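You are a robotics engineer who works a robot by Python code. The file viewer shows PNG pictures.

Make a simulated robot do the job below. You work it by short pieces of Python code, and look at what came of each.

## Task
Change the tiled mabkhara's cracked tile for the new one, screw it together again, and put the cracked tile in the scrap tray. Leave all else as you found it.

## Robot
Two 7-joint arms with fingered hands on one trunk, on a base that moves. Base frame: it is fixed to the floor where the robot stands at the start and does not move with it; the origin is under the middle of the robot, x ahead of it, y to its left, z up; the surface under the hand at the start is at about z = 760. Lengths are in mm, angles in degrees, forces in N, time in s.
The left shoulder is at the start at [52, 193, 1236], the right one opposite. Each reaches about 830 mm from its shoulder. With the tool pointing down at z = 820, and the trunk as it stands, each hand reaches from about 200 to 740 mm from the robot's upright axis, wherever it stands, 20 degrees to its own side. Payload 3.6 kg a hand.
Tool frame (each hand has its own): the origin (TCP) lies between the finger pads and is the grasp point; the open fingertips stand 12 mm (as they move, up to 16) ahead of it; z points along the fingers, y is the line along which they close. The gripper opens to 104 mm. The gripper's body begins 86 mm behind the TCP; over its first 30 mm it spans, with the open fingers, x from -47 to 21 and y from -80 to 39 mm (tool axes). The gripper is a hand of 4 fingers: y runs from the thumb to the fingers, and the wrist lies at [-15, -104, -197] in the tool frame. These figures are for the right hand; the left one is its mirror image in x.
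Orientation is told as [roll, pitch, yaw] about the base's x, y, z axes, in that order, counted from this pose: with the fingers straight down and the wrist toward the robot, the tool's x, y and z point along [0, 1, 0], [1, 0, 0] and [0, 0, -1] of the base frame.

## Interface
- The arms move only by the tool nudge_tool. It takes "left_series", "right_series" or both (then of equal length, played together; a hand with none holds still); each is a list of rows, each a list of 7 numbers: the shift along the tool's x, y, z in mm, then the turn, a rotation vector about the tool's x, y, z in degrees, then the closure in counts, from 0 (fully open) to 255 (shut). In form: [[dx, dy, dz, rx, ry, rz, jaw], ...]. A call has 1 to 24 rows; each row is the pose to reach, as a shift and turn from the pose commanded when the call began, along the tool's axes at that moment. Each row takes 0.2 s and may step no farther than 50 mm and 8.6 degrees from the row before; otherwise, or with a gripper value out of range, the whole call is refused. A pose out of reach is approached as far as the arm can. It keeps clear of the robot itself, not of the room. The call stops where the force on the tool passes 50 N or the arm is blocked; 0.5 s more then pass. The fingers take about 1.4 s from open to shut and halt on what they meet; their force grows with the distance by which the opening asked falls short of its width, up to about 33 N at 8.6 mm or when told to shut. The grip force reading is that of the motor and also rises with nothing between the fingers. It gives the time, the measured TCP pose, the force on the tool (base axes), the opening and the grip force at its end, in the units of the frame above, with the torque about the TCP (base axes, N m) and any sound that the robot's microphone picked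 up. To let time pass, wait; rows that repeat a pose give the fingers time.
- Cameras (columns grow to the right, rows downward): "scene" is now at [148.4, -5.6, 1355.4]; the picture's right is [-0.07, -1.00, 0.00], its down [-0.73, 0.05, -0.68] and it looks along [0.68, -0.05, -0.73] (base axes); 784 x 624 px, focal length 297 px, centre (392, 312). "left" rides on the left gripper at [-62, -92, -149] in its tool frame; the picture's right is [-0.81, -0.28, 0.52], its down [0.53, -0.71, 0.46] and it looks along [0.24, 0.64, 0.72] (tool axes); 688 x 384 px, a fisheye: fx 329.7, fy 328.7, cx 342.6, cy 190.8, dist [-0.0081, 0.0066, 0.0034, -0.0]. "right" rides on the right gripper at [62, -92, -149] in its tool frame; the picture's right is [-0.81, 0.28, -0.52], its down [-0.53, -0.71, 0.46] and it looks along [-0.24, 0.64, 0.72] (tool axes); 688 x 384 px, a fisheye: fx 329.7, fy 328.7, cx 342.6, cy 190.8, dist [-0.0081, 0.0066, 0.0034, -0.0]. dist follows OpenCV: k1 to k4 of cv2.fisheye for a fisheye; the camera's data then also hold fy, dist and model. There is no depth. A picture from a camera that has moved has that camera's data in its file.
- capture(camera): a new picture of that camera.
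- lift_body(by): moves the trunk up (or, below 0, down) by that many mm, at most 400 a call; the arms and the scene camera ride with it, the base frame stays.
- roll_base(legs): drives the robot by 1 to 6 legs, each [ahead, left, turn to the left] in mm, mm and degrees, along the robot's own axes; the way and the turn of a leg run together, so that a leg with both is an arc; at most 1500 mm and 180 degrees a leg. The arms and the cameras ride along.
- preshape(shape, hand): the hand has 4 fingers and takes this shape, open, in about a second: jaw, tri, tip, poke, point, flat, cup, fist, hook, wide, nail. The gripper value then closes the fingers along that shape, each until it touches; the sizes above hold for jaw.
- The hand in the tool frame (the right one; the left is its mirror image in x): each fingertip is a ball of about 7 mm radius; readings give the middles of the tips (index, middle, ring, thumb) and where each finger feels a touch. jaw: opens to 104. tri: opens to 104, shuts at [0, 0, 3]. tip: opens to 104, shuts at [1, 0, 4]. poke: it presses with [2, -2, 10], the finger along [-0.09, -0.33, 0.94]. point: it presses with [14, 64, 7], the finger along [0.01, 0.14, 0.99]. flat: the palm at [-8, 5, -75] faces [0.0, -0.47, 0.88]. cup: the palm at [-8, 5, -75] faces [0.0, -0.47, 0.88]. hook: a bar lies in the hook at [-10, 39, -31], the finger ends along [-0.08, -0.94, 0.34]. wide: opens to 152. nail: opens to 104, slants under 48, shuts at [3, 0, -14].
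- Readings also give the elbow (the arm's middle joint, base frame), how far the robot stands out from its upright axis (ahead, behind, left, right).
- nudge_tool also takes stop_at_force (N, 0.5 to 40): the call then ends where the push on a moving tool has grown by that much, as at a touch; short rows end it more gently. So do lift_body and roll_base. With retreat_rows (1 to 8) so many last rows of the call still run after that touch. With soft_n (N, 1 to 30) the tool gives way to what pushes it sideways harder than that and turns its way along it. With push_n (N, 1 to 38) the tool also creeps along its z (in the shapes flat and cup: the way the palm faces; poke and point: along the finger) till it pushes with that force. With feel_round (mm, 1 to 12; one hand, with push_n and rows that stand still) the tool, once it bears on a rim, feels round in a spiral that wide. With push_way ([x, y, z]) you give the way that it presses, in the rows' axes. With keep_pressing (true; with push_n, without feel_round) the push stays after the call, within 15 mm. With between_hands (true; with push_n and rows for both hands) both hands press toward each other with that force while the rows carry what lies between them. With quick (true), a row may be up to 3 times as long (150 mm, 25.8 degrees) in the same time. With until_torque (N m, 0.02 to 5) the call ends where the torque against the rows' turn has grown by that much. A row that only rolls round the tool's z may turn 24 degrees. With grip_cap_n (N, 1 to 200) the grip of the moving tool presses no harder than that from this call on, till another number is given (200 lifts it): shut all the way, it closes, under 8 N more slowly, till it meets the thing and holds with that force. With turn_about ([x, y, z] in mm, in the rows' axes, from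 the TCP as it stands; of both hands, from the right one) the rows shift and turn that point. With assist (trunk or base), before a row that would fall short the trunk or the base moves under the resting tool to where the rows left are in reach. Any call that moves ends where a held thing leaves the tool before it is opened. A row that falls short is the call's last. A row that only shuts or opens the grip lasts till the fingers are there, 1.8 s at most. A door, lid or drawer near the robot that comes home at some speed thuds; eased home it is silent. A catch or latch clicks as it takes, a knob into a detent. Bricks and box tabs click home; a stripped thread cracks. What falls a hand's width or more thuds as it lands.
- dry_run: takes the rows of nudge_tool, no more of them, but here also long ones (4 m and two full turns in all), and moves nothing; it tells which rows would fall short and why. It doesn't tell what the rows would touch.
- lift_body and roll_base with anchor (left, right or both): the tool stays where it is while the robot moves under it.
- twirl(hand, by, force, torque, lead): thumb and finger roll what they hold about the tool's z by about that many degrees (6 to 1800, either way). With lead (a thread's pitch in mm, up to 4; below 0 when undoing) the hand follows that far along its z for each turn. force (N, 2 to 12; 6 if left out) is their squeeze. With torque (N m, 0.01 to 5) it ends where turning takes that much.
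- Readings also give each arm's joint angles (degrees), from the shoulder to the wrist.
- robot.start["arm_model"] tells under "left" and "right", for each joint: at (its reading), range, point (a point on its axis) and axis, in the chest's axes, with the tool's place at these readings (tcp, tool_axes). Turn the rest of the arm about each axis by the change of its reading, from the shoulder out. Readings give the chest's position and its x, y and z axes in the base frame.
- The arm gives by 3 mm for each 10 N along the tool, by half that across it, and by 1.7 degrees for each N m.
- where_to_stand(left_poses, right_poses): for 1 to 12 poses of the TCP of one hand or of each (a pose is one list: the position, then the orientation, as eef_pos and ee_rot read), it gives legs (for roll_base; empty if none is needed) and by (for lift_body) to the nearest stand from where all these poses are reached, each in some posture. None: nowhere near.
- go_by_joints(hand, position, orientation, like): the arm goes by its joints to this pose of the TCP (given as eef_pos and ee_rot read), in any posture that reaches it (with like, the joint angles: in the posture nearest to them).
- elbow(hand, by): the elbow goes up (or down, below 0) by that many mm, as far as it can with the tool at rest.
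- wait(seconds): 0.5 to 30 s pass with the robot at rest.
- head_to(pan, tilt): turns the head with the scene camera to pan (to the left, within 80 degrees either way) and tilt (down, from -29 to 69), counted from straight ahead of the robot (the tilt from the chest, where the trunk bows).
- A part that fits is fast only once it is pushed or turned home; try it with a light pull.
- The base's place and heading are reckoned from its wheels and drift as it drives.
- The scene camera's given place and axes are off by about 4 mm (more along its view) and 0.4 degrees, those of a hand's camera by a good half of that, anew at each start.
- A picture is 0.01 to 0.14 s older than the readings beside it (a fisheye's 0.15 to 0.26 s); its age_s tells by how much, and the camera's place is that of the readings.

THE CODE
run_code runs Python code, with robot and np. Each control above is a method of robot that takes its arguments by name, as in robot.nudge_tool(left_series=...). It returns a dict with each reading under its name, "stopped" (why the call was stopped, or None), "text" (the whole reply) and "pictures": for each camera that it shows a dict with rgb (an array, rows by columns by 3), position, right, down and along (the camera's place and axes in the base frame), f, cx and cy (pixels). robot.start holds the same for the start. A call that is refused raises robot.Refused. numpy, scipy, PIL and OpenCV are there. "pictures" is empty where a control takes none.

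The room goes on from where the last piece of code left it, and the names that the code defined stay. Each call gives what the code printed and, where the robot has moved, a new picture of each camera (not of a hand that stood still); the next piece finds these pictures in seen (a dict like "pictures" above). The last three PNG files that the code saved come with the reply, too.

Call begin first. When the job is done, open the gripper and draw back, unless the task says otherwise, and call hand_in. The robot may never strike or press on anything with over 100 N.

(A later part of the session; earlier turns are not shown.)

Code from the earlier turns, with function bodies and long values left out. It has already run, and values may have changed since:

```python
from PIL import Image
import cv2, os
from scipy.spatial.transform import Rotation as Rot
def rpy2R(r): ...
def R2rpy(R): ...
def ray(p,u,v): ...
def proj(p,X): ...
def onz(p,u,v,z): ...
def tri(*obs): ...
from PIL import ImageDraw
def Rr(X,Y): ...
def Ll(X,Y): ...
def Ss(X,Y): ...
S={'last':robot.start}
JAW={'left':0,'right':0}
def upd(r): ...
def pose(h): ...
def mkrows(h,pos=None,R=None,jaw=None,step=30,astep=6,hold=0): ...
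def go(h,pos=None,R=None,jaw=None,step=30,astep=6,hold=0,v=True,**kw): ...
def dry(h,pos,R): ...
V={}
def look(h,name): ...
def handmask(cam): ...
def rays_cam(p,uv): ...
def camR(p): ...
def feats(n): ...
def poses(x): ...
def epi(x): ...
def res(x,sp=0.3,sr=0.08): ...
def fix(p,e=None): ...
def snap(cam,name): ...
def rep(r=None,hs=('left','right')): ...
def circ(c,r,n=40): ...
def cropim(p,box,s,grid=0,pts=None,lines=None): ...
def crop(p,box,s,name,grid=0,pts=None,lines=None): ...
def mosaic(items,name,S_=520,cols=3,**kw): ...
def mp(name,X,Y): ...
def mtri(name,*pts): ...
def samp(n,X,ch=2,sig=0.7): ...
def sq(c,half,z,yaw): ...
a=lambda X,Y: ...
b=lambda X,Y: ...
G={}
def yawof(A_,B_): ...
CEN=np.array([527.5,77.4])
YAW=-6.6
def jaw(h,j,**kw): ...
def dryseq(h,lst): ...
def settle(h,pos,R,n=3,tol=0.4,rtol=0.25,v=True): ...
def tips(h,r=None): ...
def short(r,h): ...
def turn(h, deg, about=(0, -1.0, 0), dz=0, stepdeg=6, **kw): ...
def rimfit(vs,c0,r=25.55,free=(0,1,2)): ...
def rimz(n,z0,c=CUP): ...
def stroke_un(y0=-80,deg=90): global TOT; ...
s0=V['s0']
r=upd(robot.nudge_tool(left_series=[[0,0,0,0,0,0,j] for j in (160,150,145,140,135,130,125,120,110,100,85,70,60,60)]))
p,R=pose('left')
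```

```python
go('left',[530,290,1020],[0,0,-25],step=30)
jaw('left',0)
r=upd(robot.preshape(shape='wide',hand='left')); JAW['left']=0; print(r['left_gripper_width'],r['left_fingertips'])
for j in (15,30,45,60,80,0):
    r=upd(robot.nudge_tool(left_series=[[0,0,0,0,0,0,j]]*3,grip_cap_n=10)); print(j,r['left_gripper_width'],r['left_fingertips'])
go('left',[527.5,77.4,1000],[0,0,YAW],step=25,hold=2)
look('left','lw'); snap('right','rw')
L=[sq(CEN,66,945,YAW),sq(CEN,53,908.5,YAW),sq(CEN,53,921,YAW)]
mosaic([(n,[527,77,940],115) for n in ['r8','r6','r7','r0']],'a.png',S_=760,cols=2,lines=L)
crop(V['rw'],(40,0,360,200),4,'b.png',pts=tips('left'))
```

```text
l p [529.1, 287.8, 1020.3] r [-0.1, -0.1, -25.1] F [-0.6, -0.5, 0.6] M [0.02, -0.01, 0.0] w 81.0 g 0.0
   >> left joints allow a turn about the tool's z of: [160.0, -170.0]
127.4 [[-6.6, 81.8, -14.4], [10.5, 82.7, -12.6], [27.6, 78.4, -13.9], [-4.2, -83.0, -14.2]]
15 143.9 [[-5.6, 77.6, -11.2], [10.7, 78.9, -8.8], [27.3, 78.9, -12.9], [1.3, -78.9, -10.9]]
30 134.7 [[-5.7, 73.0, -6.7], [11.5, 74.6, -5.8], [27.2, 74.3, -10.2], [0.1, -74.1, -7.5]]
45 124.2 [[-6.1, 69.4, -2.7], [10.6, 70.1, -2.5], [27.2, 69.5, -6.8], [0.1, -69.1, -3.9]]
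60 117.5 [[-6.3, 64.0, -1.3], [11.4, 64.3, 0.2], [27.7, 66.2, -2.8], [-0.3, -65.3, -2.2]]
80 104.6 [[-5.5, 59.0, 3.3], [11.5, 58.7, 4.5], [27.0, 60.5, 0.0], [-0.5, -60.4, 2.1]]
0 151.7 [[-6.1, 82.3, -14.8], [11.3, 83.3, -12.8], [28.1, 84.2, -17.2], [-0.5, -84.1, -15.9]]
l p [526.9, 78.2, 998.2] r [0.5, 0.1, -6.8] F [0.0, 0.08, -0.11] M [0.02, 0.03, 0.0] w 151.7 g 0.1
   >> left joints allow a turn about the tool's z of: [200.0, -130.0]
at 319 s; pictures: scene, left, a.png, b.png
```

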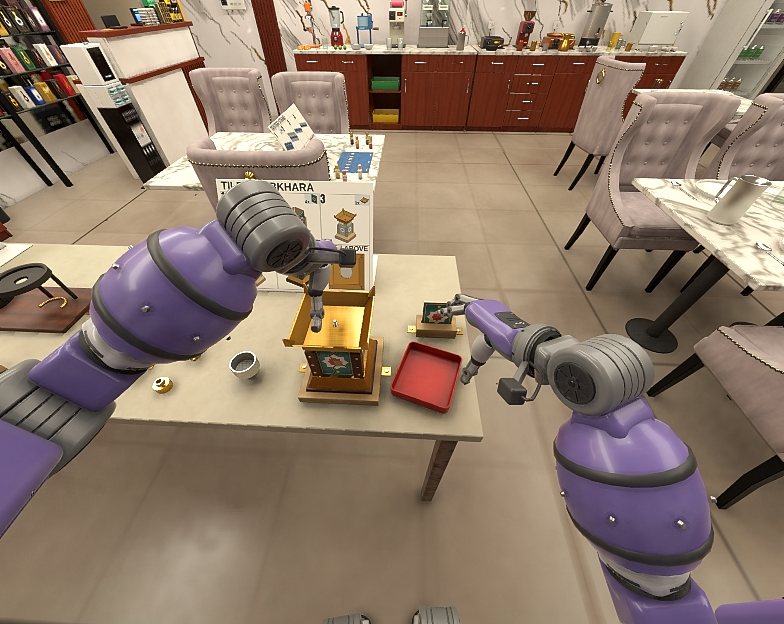

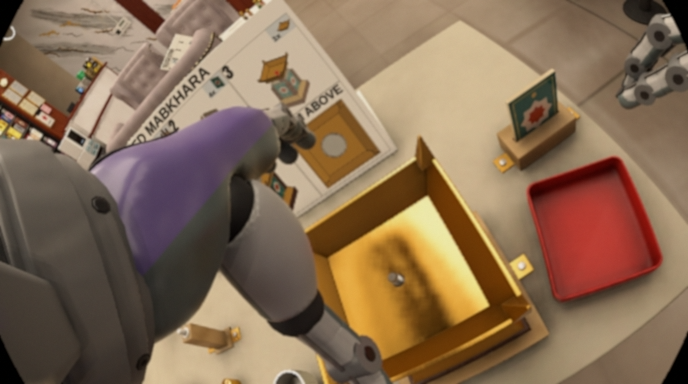

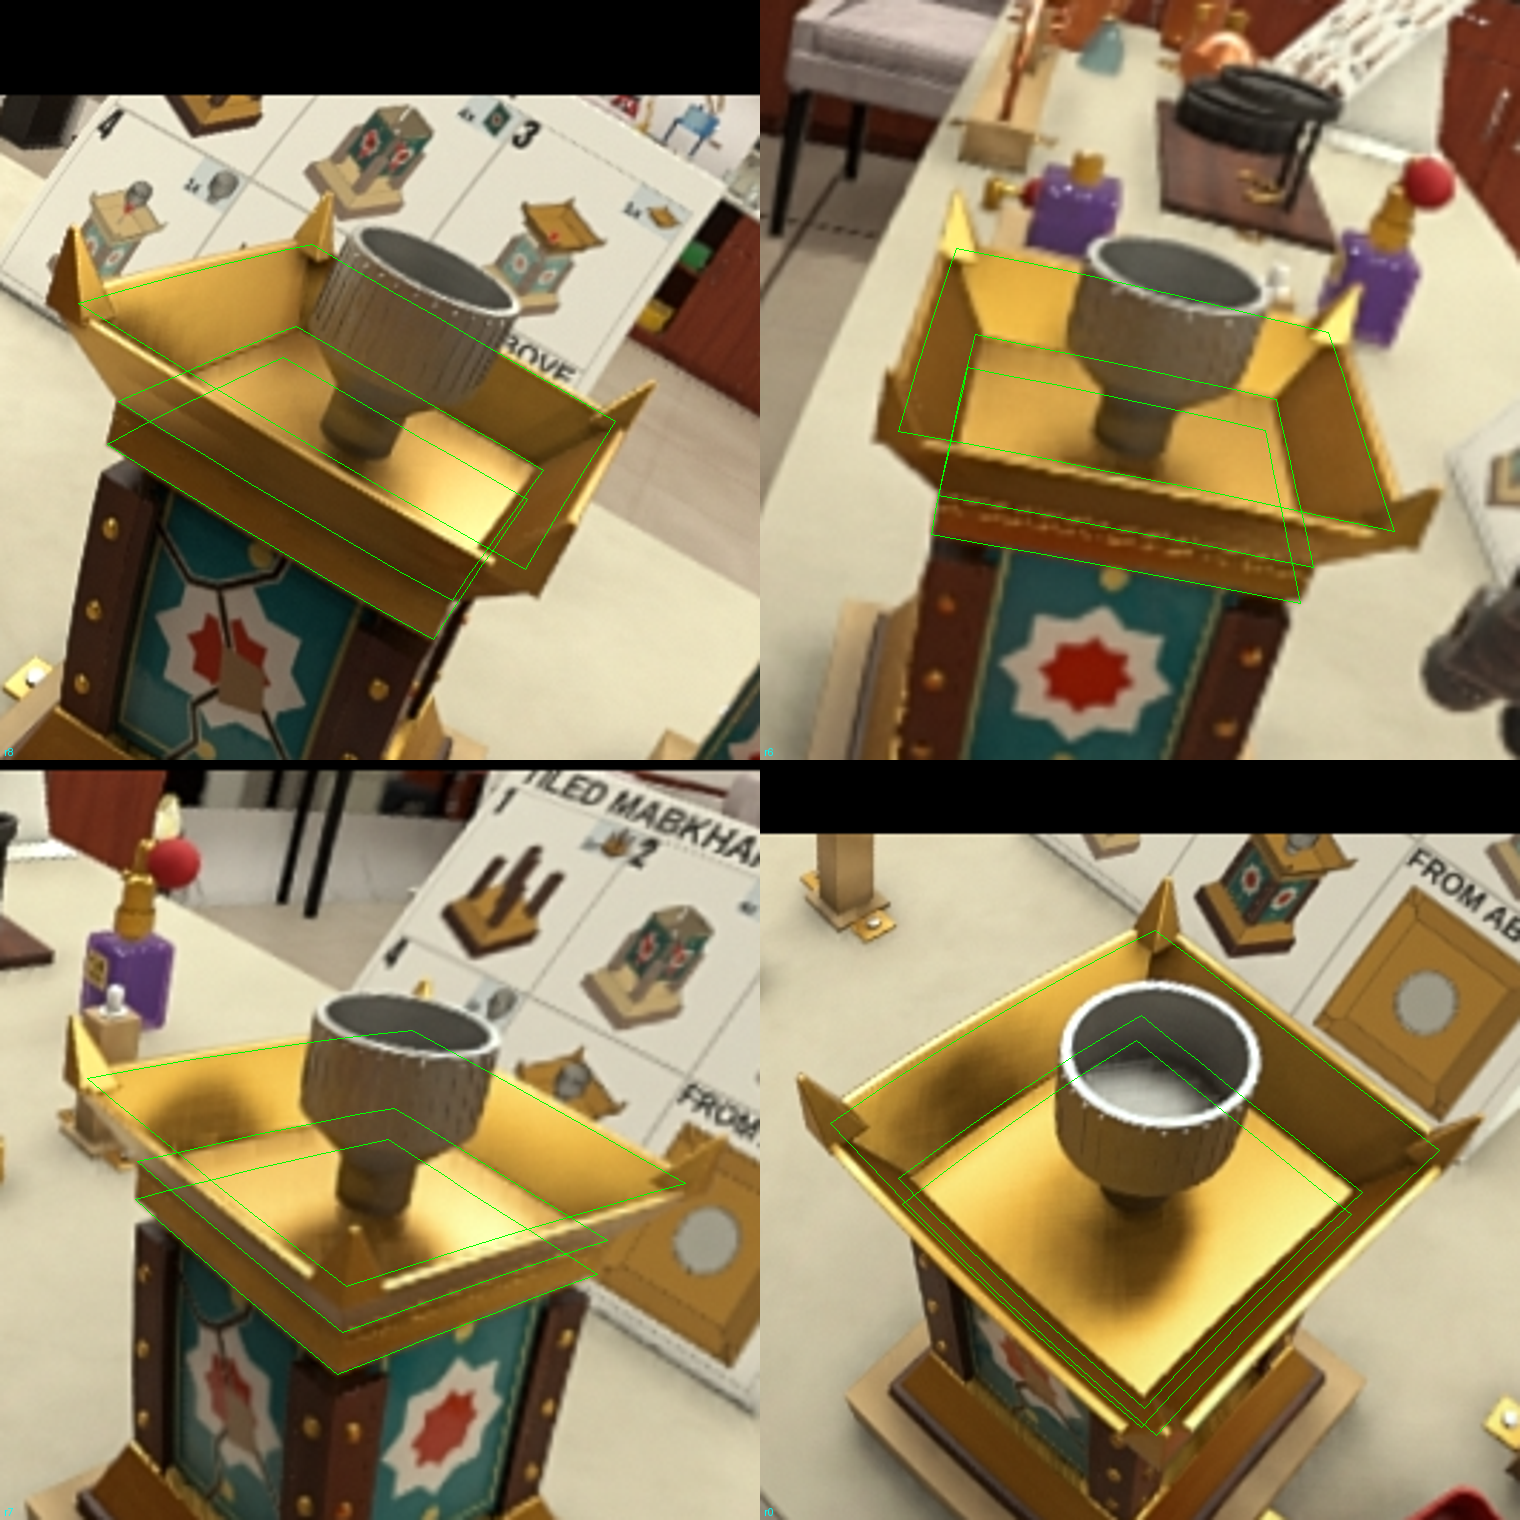

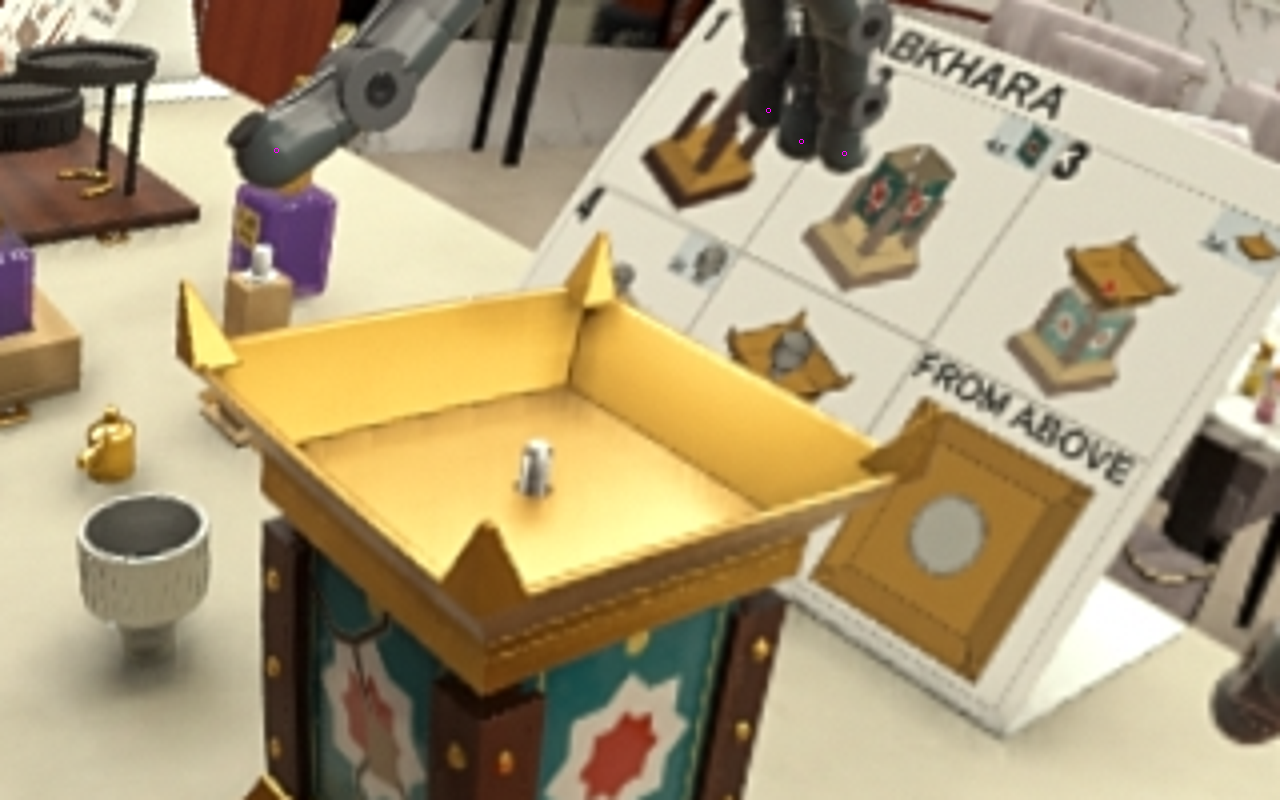

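```python
cp=V['rw']['position']; print(cp)
T=np.array([520,10,1005.]); ang=np.degrees(np.arctan2(*(cp-T)[[1,0]])); yw=ang+90; print(yw)
go('right',[440,-150,985],[25,-30,10],hold=1)
go('left',T,[0,0,yw],hold=1)
def rect(n,T,R,half=110,s=4):
    # orthogonal resample on the tool's y-z plane
    ys,zs=np.meshgrid(np.arange(-half,half,1/s),np.arange(-110,25,1/s))
    X=T+ys.reshape(-1,1)*R[:,1]+zs.reshape(-1,1)*R[:,2]
    q=proj(V[n],X).astype(np.float32).reshape(ys.shape+(2,))
    im=Image.fromarray(cv2.remap(V[n]['rgb'],q[...,0],q[...,1],cv2.INTER_CUBIC)); d=ImageDraw.Draw(im)
    for y in range(-100,101,20): d.line([((y+half)*s,0),((y+half)*s,im.height)],fill=(0,160,160)); d.text(((y+half)*s+2,2),str(y),fill=(0,255,255))
    for z in range(-100,21,20): d.line([(0,(z+110)*s),(im.width,(z+110)*s)],fill=(0,160,160)); d.text((2,(z+110)*s),str(z),fill=(0,255,255))
    return np.array(im)
ims=[]
r=jaw('left',24); print(r['left_gripper_width']); look('right','w1'); ims.append(rect('w1',*pose('left')))
r=upd(robot.preshape(shape='jaw',hand='left')); r=upd(robot.nudge_tool(left_series=[[0,0,0,0,0,0,240]]*3)); JAW['left']=240; print(r['left_gripper_width'],r['left_fingertips']); look('right','w2'); ims.append(rect('w2',*pose('left')))
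Image.fromarray(np.vstack(ims)).save('a.png')
```

```text
[ 295.0013635  -135.80927234 1078.72498908]
-57.05494118725872
r p [439.7, -151.9, 984.5] r [25.2, -30.1, 10.0] F [-0.6, 0.1, -0.2] M [-0.03, 0.0, 0.01] w 103.6 g 0.1
   >> right joints allow a turn about the tool's z of: [70.0, -220.0]
l p [520.3, 9.5, 1006.6] r [-0.2, -0.2, -56.9] F [-0.5, -0.6, -0.8] M [0.0, 0.0, -0.03] w 151.7 g 0.0
   >> left joints allow a turn about the tool's z of: [110.0, -190.0]
140.4
6.1 [[-6.0, 9.5, 3.9], [11.1, 9.9, 3.8], [27.2, 11.6, 0.2], [-0.7, -11.4, 3.9]]
at 328 s; pictures: scene, right, left, a.png
```

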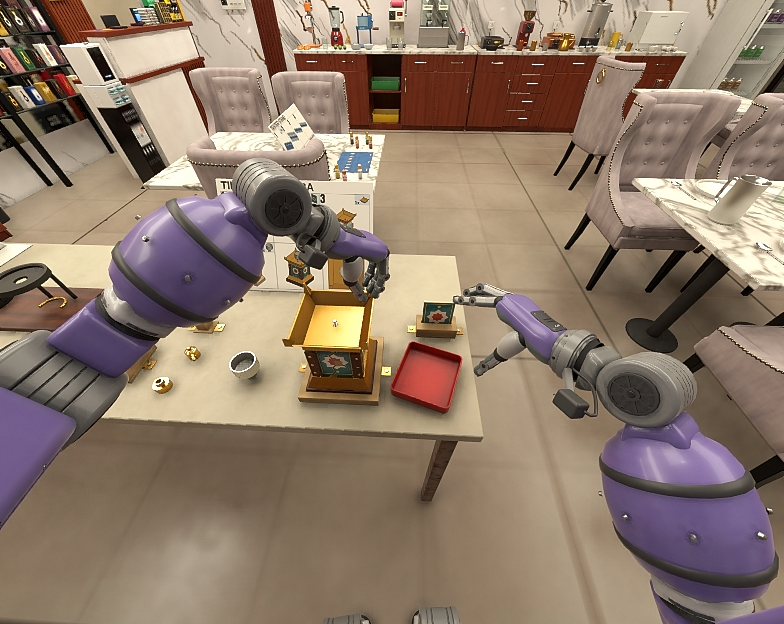

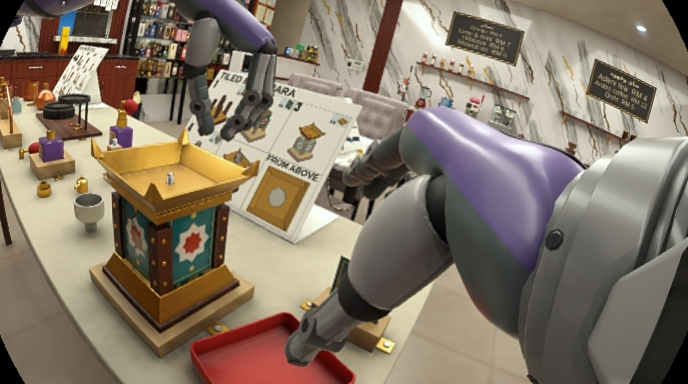

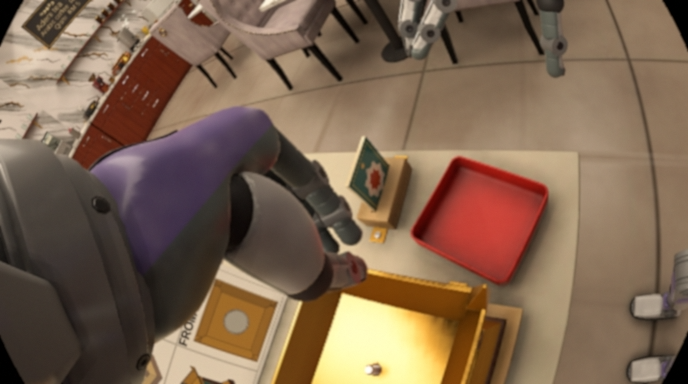

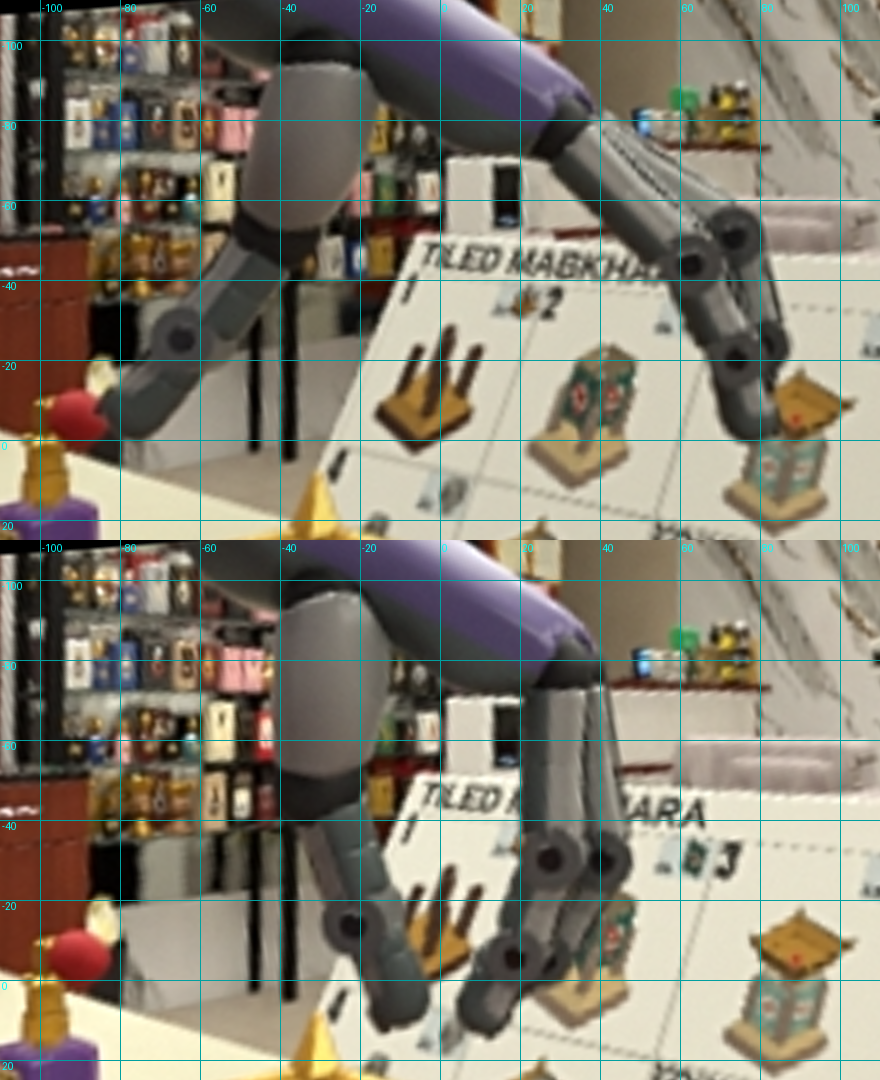

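```python
def Rz(a): return Rot.from_euler('z',a,degrees=True).as_matrix()
def loc(X): return (np.array(X)-[CEN[0],CEN[1],0])@Rz(YAW)
def wor(x): return np.array(x,float)@Rz(YAW).T+[CEN[0],CEN[1],0]
for q in [((493,560),(314,1276),(1127,1428)),((383,1287),(1188,1426),(925,442))]:
    X,e=mtri('a.png',*q); print(X,e,loc(X).round(1))
for n in G: print(n,loc(G[n]).round(1))
go('left',[470,100,1030],[0,-10,-20],hold=1)
r=upd(robot.preshape(shape='tri',hand='left')); JAW['left']=0
r=upd(robot.nudge_tool(left_series=[[0,0,0,0,0,0,180]]*3,grip_cap_n=200)); JAW['left']=180; print(r['left_gripper_width'],r['left_fingertips'])
Rg=rpy2R([0,-40,YAW]); Pg=wor([-60,0,932])-3.5*Rg[:,2]; print(Pg)
dryseq('left',[(Pg-50*Rg[:,2],Rg),(Pg,Rg),(Pg+[0,0,60],Rg),(Pg+[0,250,80],Rg)])
```

```text
[451.6  26.9 944.9] [0.3, 0.3, 0.5] [-69.6 -58.9 944.9]
[460.9  14.4 945.4] [0.3, 0.2, 0.3] [-58.9 -70.2 945.4]
spike NL [-70.2  71.1 962.8]
spike FL [ 71.2  71.1 962.1]
spike FR [ 70.8 -70.8 962.4]
spike NR [-70.2 -71.  963.1]
floor NL [-49.5  50.  920.2]
floor FR [ 50.1 -50.2 922.3]
floor NR [-50.2 -50.3 921.6]
floor FL [ 50.5  50.2 921.4]
skirt bot NR [-51.8 -52.3 907.6]
skirt bot NL [-52.1  53.6 908.5]
skirt bot FR [ 53.1 -54.4 911.3]
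post top NR [-52.2 -52.4 901. ]
post bot NR [-53.1 -53.  815.5]
post bot NL [-53.   53.6 814.8]
post bot FR [ 55.  -51.1 813.8]
crack dot bot [-4.830e+01  1.000e-01  8.302e+02]
crack dot top [-47.1   2.  900.3]
R dot bot [-1.0e-01 -4.8e+01  8.3e+02]
R dot top [ 1.00e-01 -4.76e+01  9.01e+02]
screw [  0.  -96.  764.6]
l p [469.8, 100.3, 1028.2] r [-0.1, -10.0, -20.0] F [0.2, -0.4, -0.1] M [0.02, -0.01, 0.03] w 6.6 g 0.2
   >> left joints allow a turn about the tool's z of: [220.0, -40.0]
30.3 [[-8.9, 22.5, 3.7], [9.1, 22.0, 3.8], [24.5, -6.7, -54.9], [0.0, -22.9, 3.3]]
[465.66278709  84.55480965 934.68115555]
every row is in reach
left fingertips at the last pose, as now bent (base frame): [[485.0, 324.0, 1027.0], [487.0, 342.0, 1027.0], [429.0, 365.0, 1053.0], [451.0, 337.0, 999.0]]
at 333 s; pictures: scene, left
```

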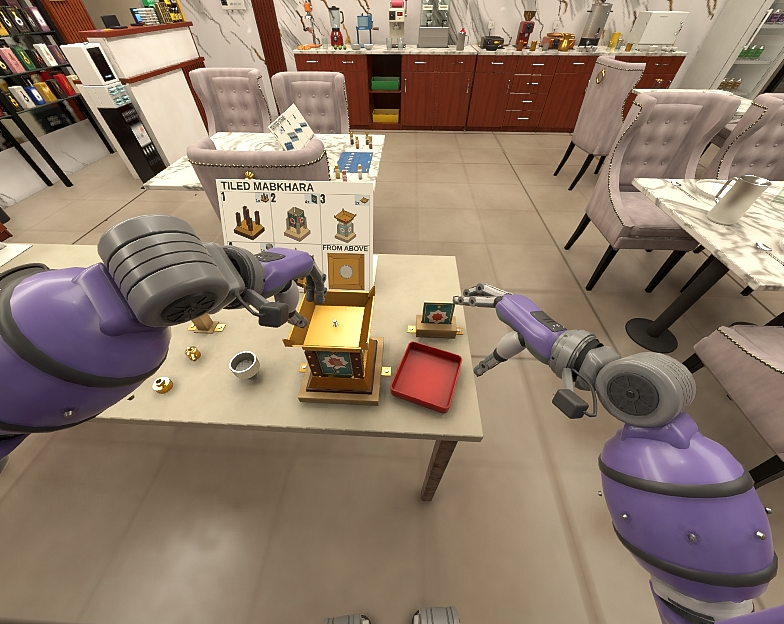

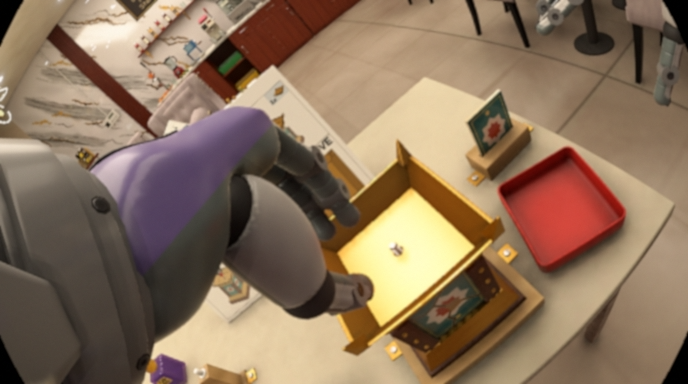

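```python
dryseq('right',[([470,-170,980],[10,-30,40]),([490,-110,950],[0,-40,70])])
go('right',[470,-170,980],[10,-30,40],jaw=200)
go('right',[500,-100,945],[0,-38,70],hold=1)
print(S['last']['right_joint angles'])
Rg=rpy2R([0,-42,YAW]); Pg=wor([-60.5,0,932.7])-3.5*Rg[:,2]; print(Pg)
go('left',Pg-45*Rg[:,2]+[0,0,25],Rg,step=15)
go('left',Pg-40*Rg[:,2],Rg,step=10,hold=2)
settle('left',Pg-40*Rg[:,2],Rg,n=1)
look('right','c0'); snap('left','lc0')
prof=lambda yy:[wor([-53,yy,908.5]),wor([-53,yy,920]),wor([-70,yy,945.2])]
crop(V['c0'],(40,20,360,300),3.5,'a.png',pts=tips('left'),lines=[prof(0),sq(CEN,70,945.2,YAW),sq(CEN,53,908.5,YAW)])
```

```text
every row is in reach
right fingertips at the last pose, as now bent (base frame): [[501.0, -64.0, 985.0], [517.0, -69.0, 985.0], [533.0, -77.0, 988.0], [476.0, -151.0, 911.0]]
r p [470.3, -169.5, 980.9] r [10.3, -29.8, 40.0] F [0.7, 0.2, -0.3] M [-0.03, 0.03, 0.0] w 25.2 g 6.5
   >> right joints allow a turn about the tool's z of: [110.0, -180.0]
r p [499.7, -100.2, 943.3] r [-0.5, -38.2, 70.1] F [0.1, 0.0, -0.4] M [-0.07, 0.0, 0.0] w 21.4 g 0.0
   >> right joints allow a turn about the tool's z of: [150.0, -140.0]
[38.0, 24.7, -6.1, 93.8, 93.0, -69.4, -65.0]
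[465.07451126  84.62287548 935.30100689]
l p [435.4, 89.0, 994.9] r [0.0, -41.8, -6.8] F [-0.6, -0.4, -0.1] M [0.0, -0.01, 0.03] w 29.9 g 0.1
   >> left joints allow a turn about the tool's z of: [320.0, -100.0]
l p [440.1, 88.3, 964.4] r [0.2, -42.3, -6.8] F [0.53, -0.03, -0.3] M [0.0, -0.03, -0.01] w 29.9 g 0.1
   >> left joints allow a turn about the tool's z of: [320.0, -100.0]
l p [438.3, 87.1, 966.8] r [0.0, -41.8, -6.3] F [-0.02, 0.43, 0.32] M [0.02, 0.05, 0.0] w 29.9 g 0.0
   >> left joints allow a turn about the tool's z of: [320.0, -100.0]
at 340 s; pictures: scene, right, left, a.png
```

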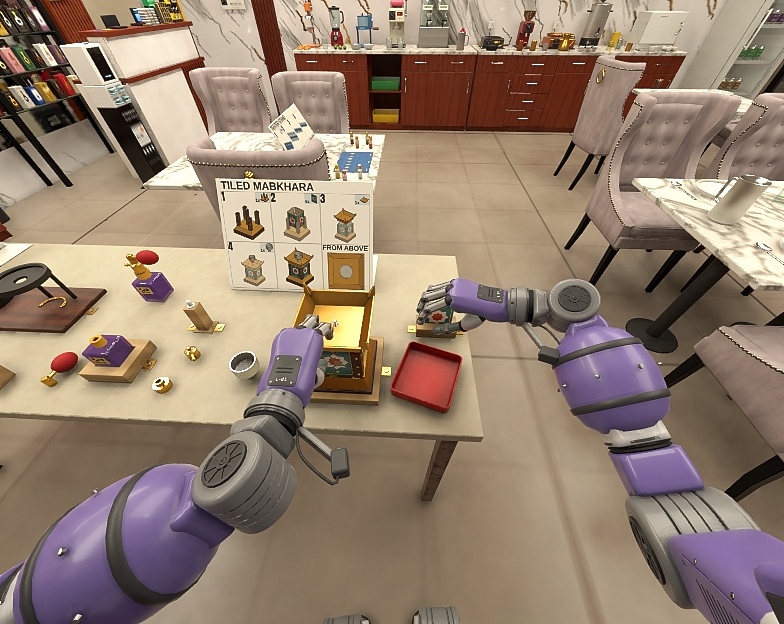

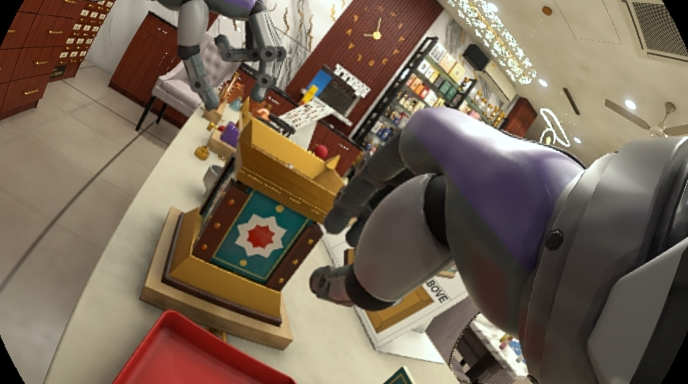

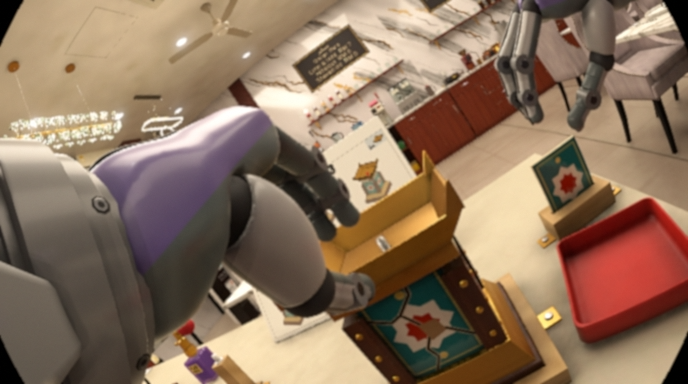

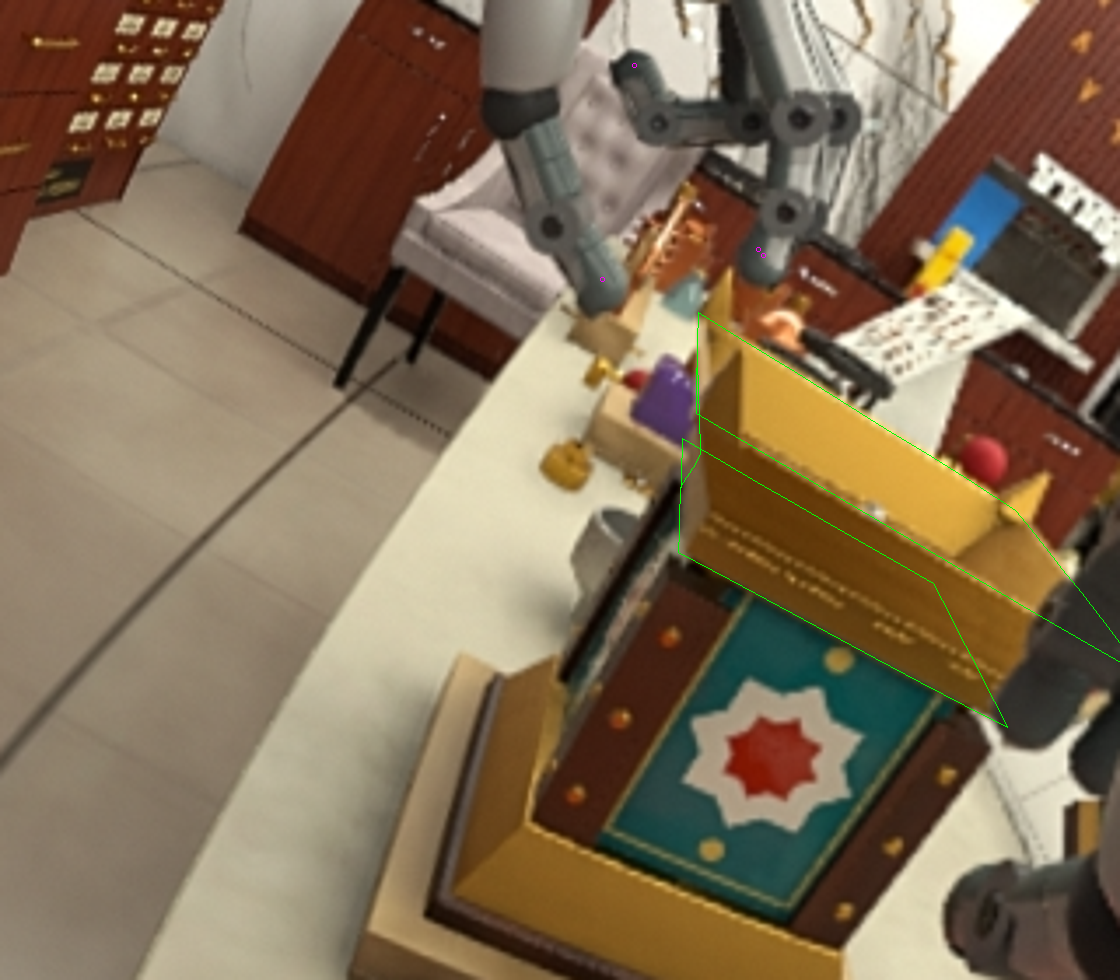

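```python
go('right',[525,-105,950],[0,-38,70],jaw=110,hold=3)
look('right','c1')
go('left',Pg,Rg,step=5,hold=2,stop_at_force=3)
settle('left',Pg,Rg,n=2,tol=0.7,rtol=0.4)
look('right','c2'); snap('left','lc2')
print([loc(t).round(1) for t in tips('left')])
crop(V['c2'],(100,40,360,280),4.5,'a.png',pts=tips('left'))
```

```text
r p [525.5, -106.7, 949.6] r [0.0, -37.6, 69.9] F [0.27, -0.22, -0.21] M [0.0, 0.01, 0.0] w 58.3 g 0.1
   >> right joints allow a turn about the tool's z of: [150.0, -130.0]
l p [463.7, 82.8, 935.1] r [-0.3, -42.1, -6.3] F [0.01, -0.4, 0.15] M [0.02, -0.01, 0.04] w 29.9 g 0.0
   >> left joints allow a turn about the tool's z of: [120.0, -110.0]
l p [465.4, 84.9, 935.4] r [0.4, -42.0, -7.3] F [0.06, 0.55, -0.16] M [-0.02, 0.02, 0.0] w 29.9 g 0.1
   >> left joints allow a turn about the tool's z of: [120.0, -110.0]
[array([-43.3,  -8.8, 947.8]), array([-43.5,   9.2, 947.4]), array([-104.7,   25. ,  972.4]), array([-7.730e+01,  5.000e-01,  9.177e+02])]
at 346 s; pictures: scene, right, left, a.png
```

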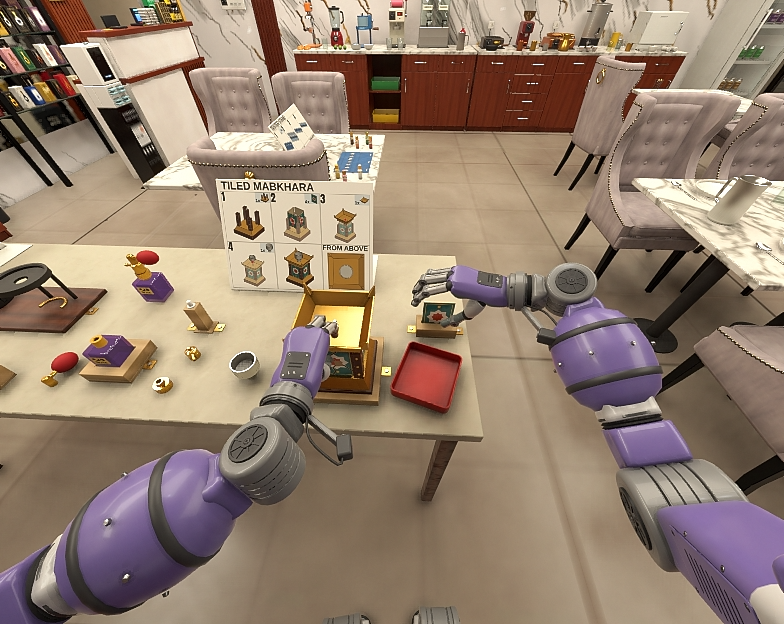

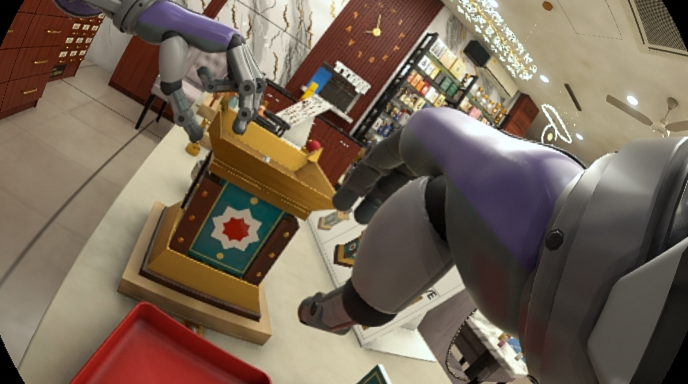

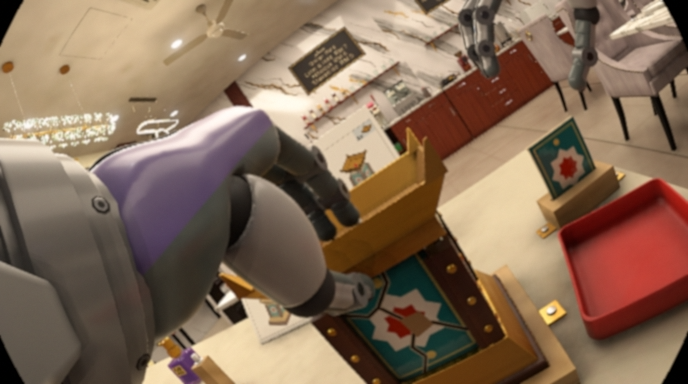

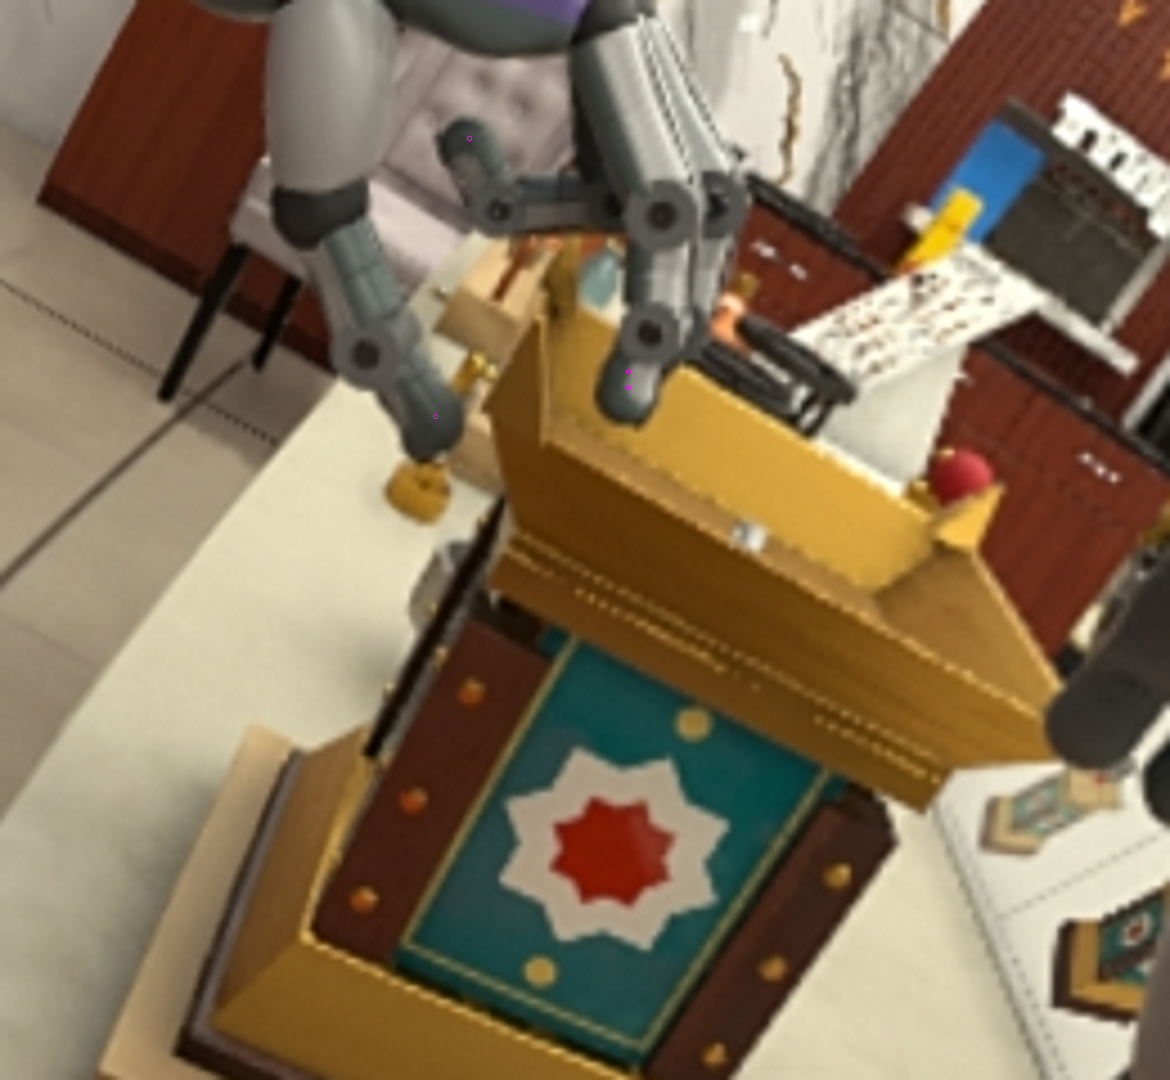

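```python
r=upd(robot.nudge_tool(left_series=[[0,0,0,0,0,0,j] for j in (200,215,225,235,245,255,255,255,255)],grip_cap_n=25)); JAW['left']=255
rep(r,'left'); print(r['left_fingertips']); print([loc(t).round(1) for t in tips('left')])
look('right','c3'); snap('left','lc3'); rep(None,'left')
crop(V['c3'],(100,40,360,280),4.5,'a.png',pts=tips('left'),lines=[sq(CEN,53,908.5,YAW)[1:3]])
```

```text
l p [465.4, 84.9, 935.5] r [0.4, -42.2, -7.4] F [-0.1, -0.05, 0.01] M [0.04, -0.03, 0.0] w 4.0 g 25.0
   >> left_touch: [[-6.9, 4.4, 1.5], [4.6, 2.9, 2.1], -, [-2.2, 1.2, 0.7]]
   >> left joints allow a turn about the tool's z of: [120.0, -110.0]
[[-7.6, 8.5, 2.6], [6.5, 7.4, 3.0], [24.8, -3.4, -65.6], [-1.8, -4.1, 1.2]]
[array([-54.6,  -7.4, 939.2]), array([-55. ,   6.7, 938.3]), array([-108.9,   25.3,  981.9]), array([-64.8,  -1.4, 931.8])]
l p [465.4, 84.8, 935.5] r [0.4, -42.2, -7.4] F [-0.22, 0.1, 0.31] M [0.03, -0.03, 0.01] w 4.0 g 25.0
   >> left_touch: [[-8.4, 3.2, 2.1], [5.4, 3.1, 2.4], -, [-2.2, 0.8, 1.6]]
at 349 s; pictures: scene, left, a.png
```

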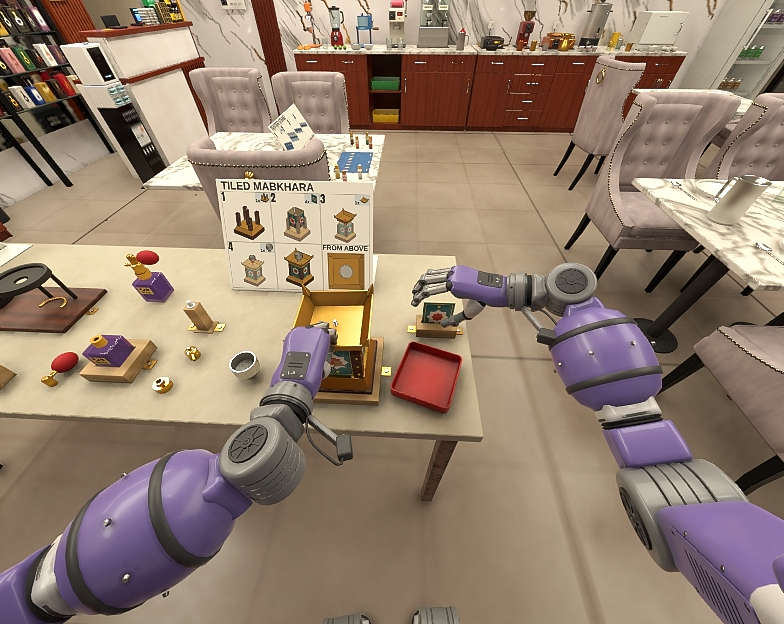

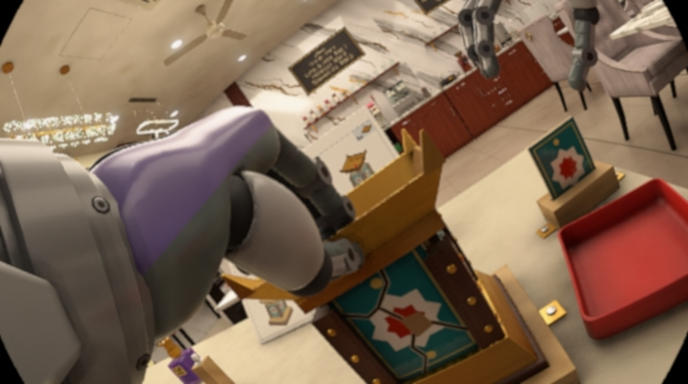

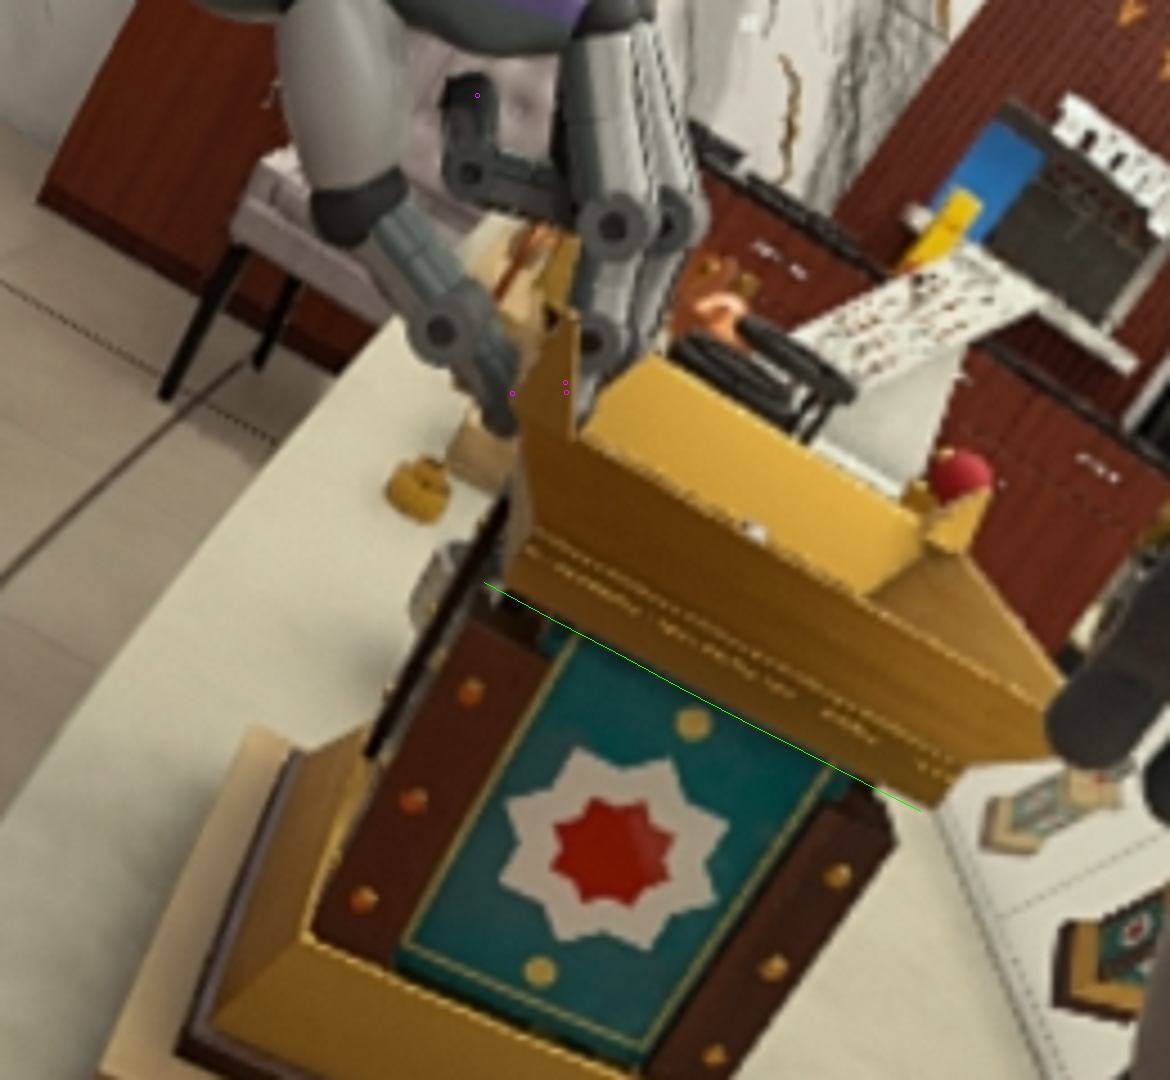

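```python
CRG=pose('left'); p,R=CRG
go('left',p+[0,0,6],R,step=1,hold=3,stop_at_force=7)
look('right','c4'); snap('left','lc4'); rep(None,'left'); print(S['last']['left_fingertips'])
crop(V['c4'],(100,40,360,280),4.5,'a.png',lines=[sq(CEN,53,908.5,YAW)[1:3]])
```

```text
l p [466.0, 86.0, 941.1] r [0.4, -41.9, -7.4] F [0.67, 0.17, -0.87] M [0.03, -0.01, -0.02] w 4.3 g 25.4
   >> left_touch: [[-7.7, 4.8, 2.2], [8.7, 3.9, 2.2], -, [-1.6, 1.5, 1.7]]
   >> left joints allow a turn about the tool's z of: [120.0, -110.0]
l p [466.0, 85.9, 941.0] r [0.4, -41.9, -7.4] F [0.57, -0.01, -1.34] M [0.0, -0.02, -0.04] w 4.3 g 24.7
   >> left_touch: [[-8.3, 4.1, 2.0], [9.0, 2.7, 2.2], -, [-0.1, 1.2, 1.8]]
[[-7.3, 8.6, 2.5], [8.5, 7.0, 2.5], [24.8, -3.4, -65.6], [-1.6, -4.0, 0.7]]
at 352 s; pictures: scene, left, a.png
```

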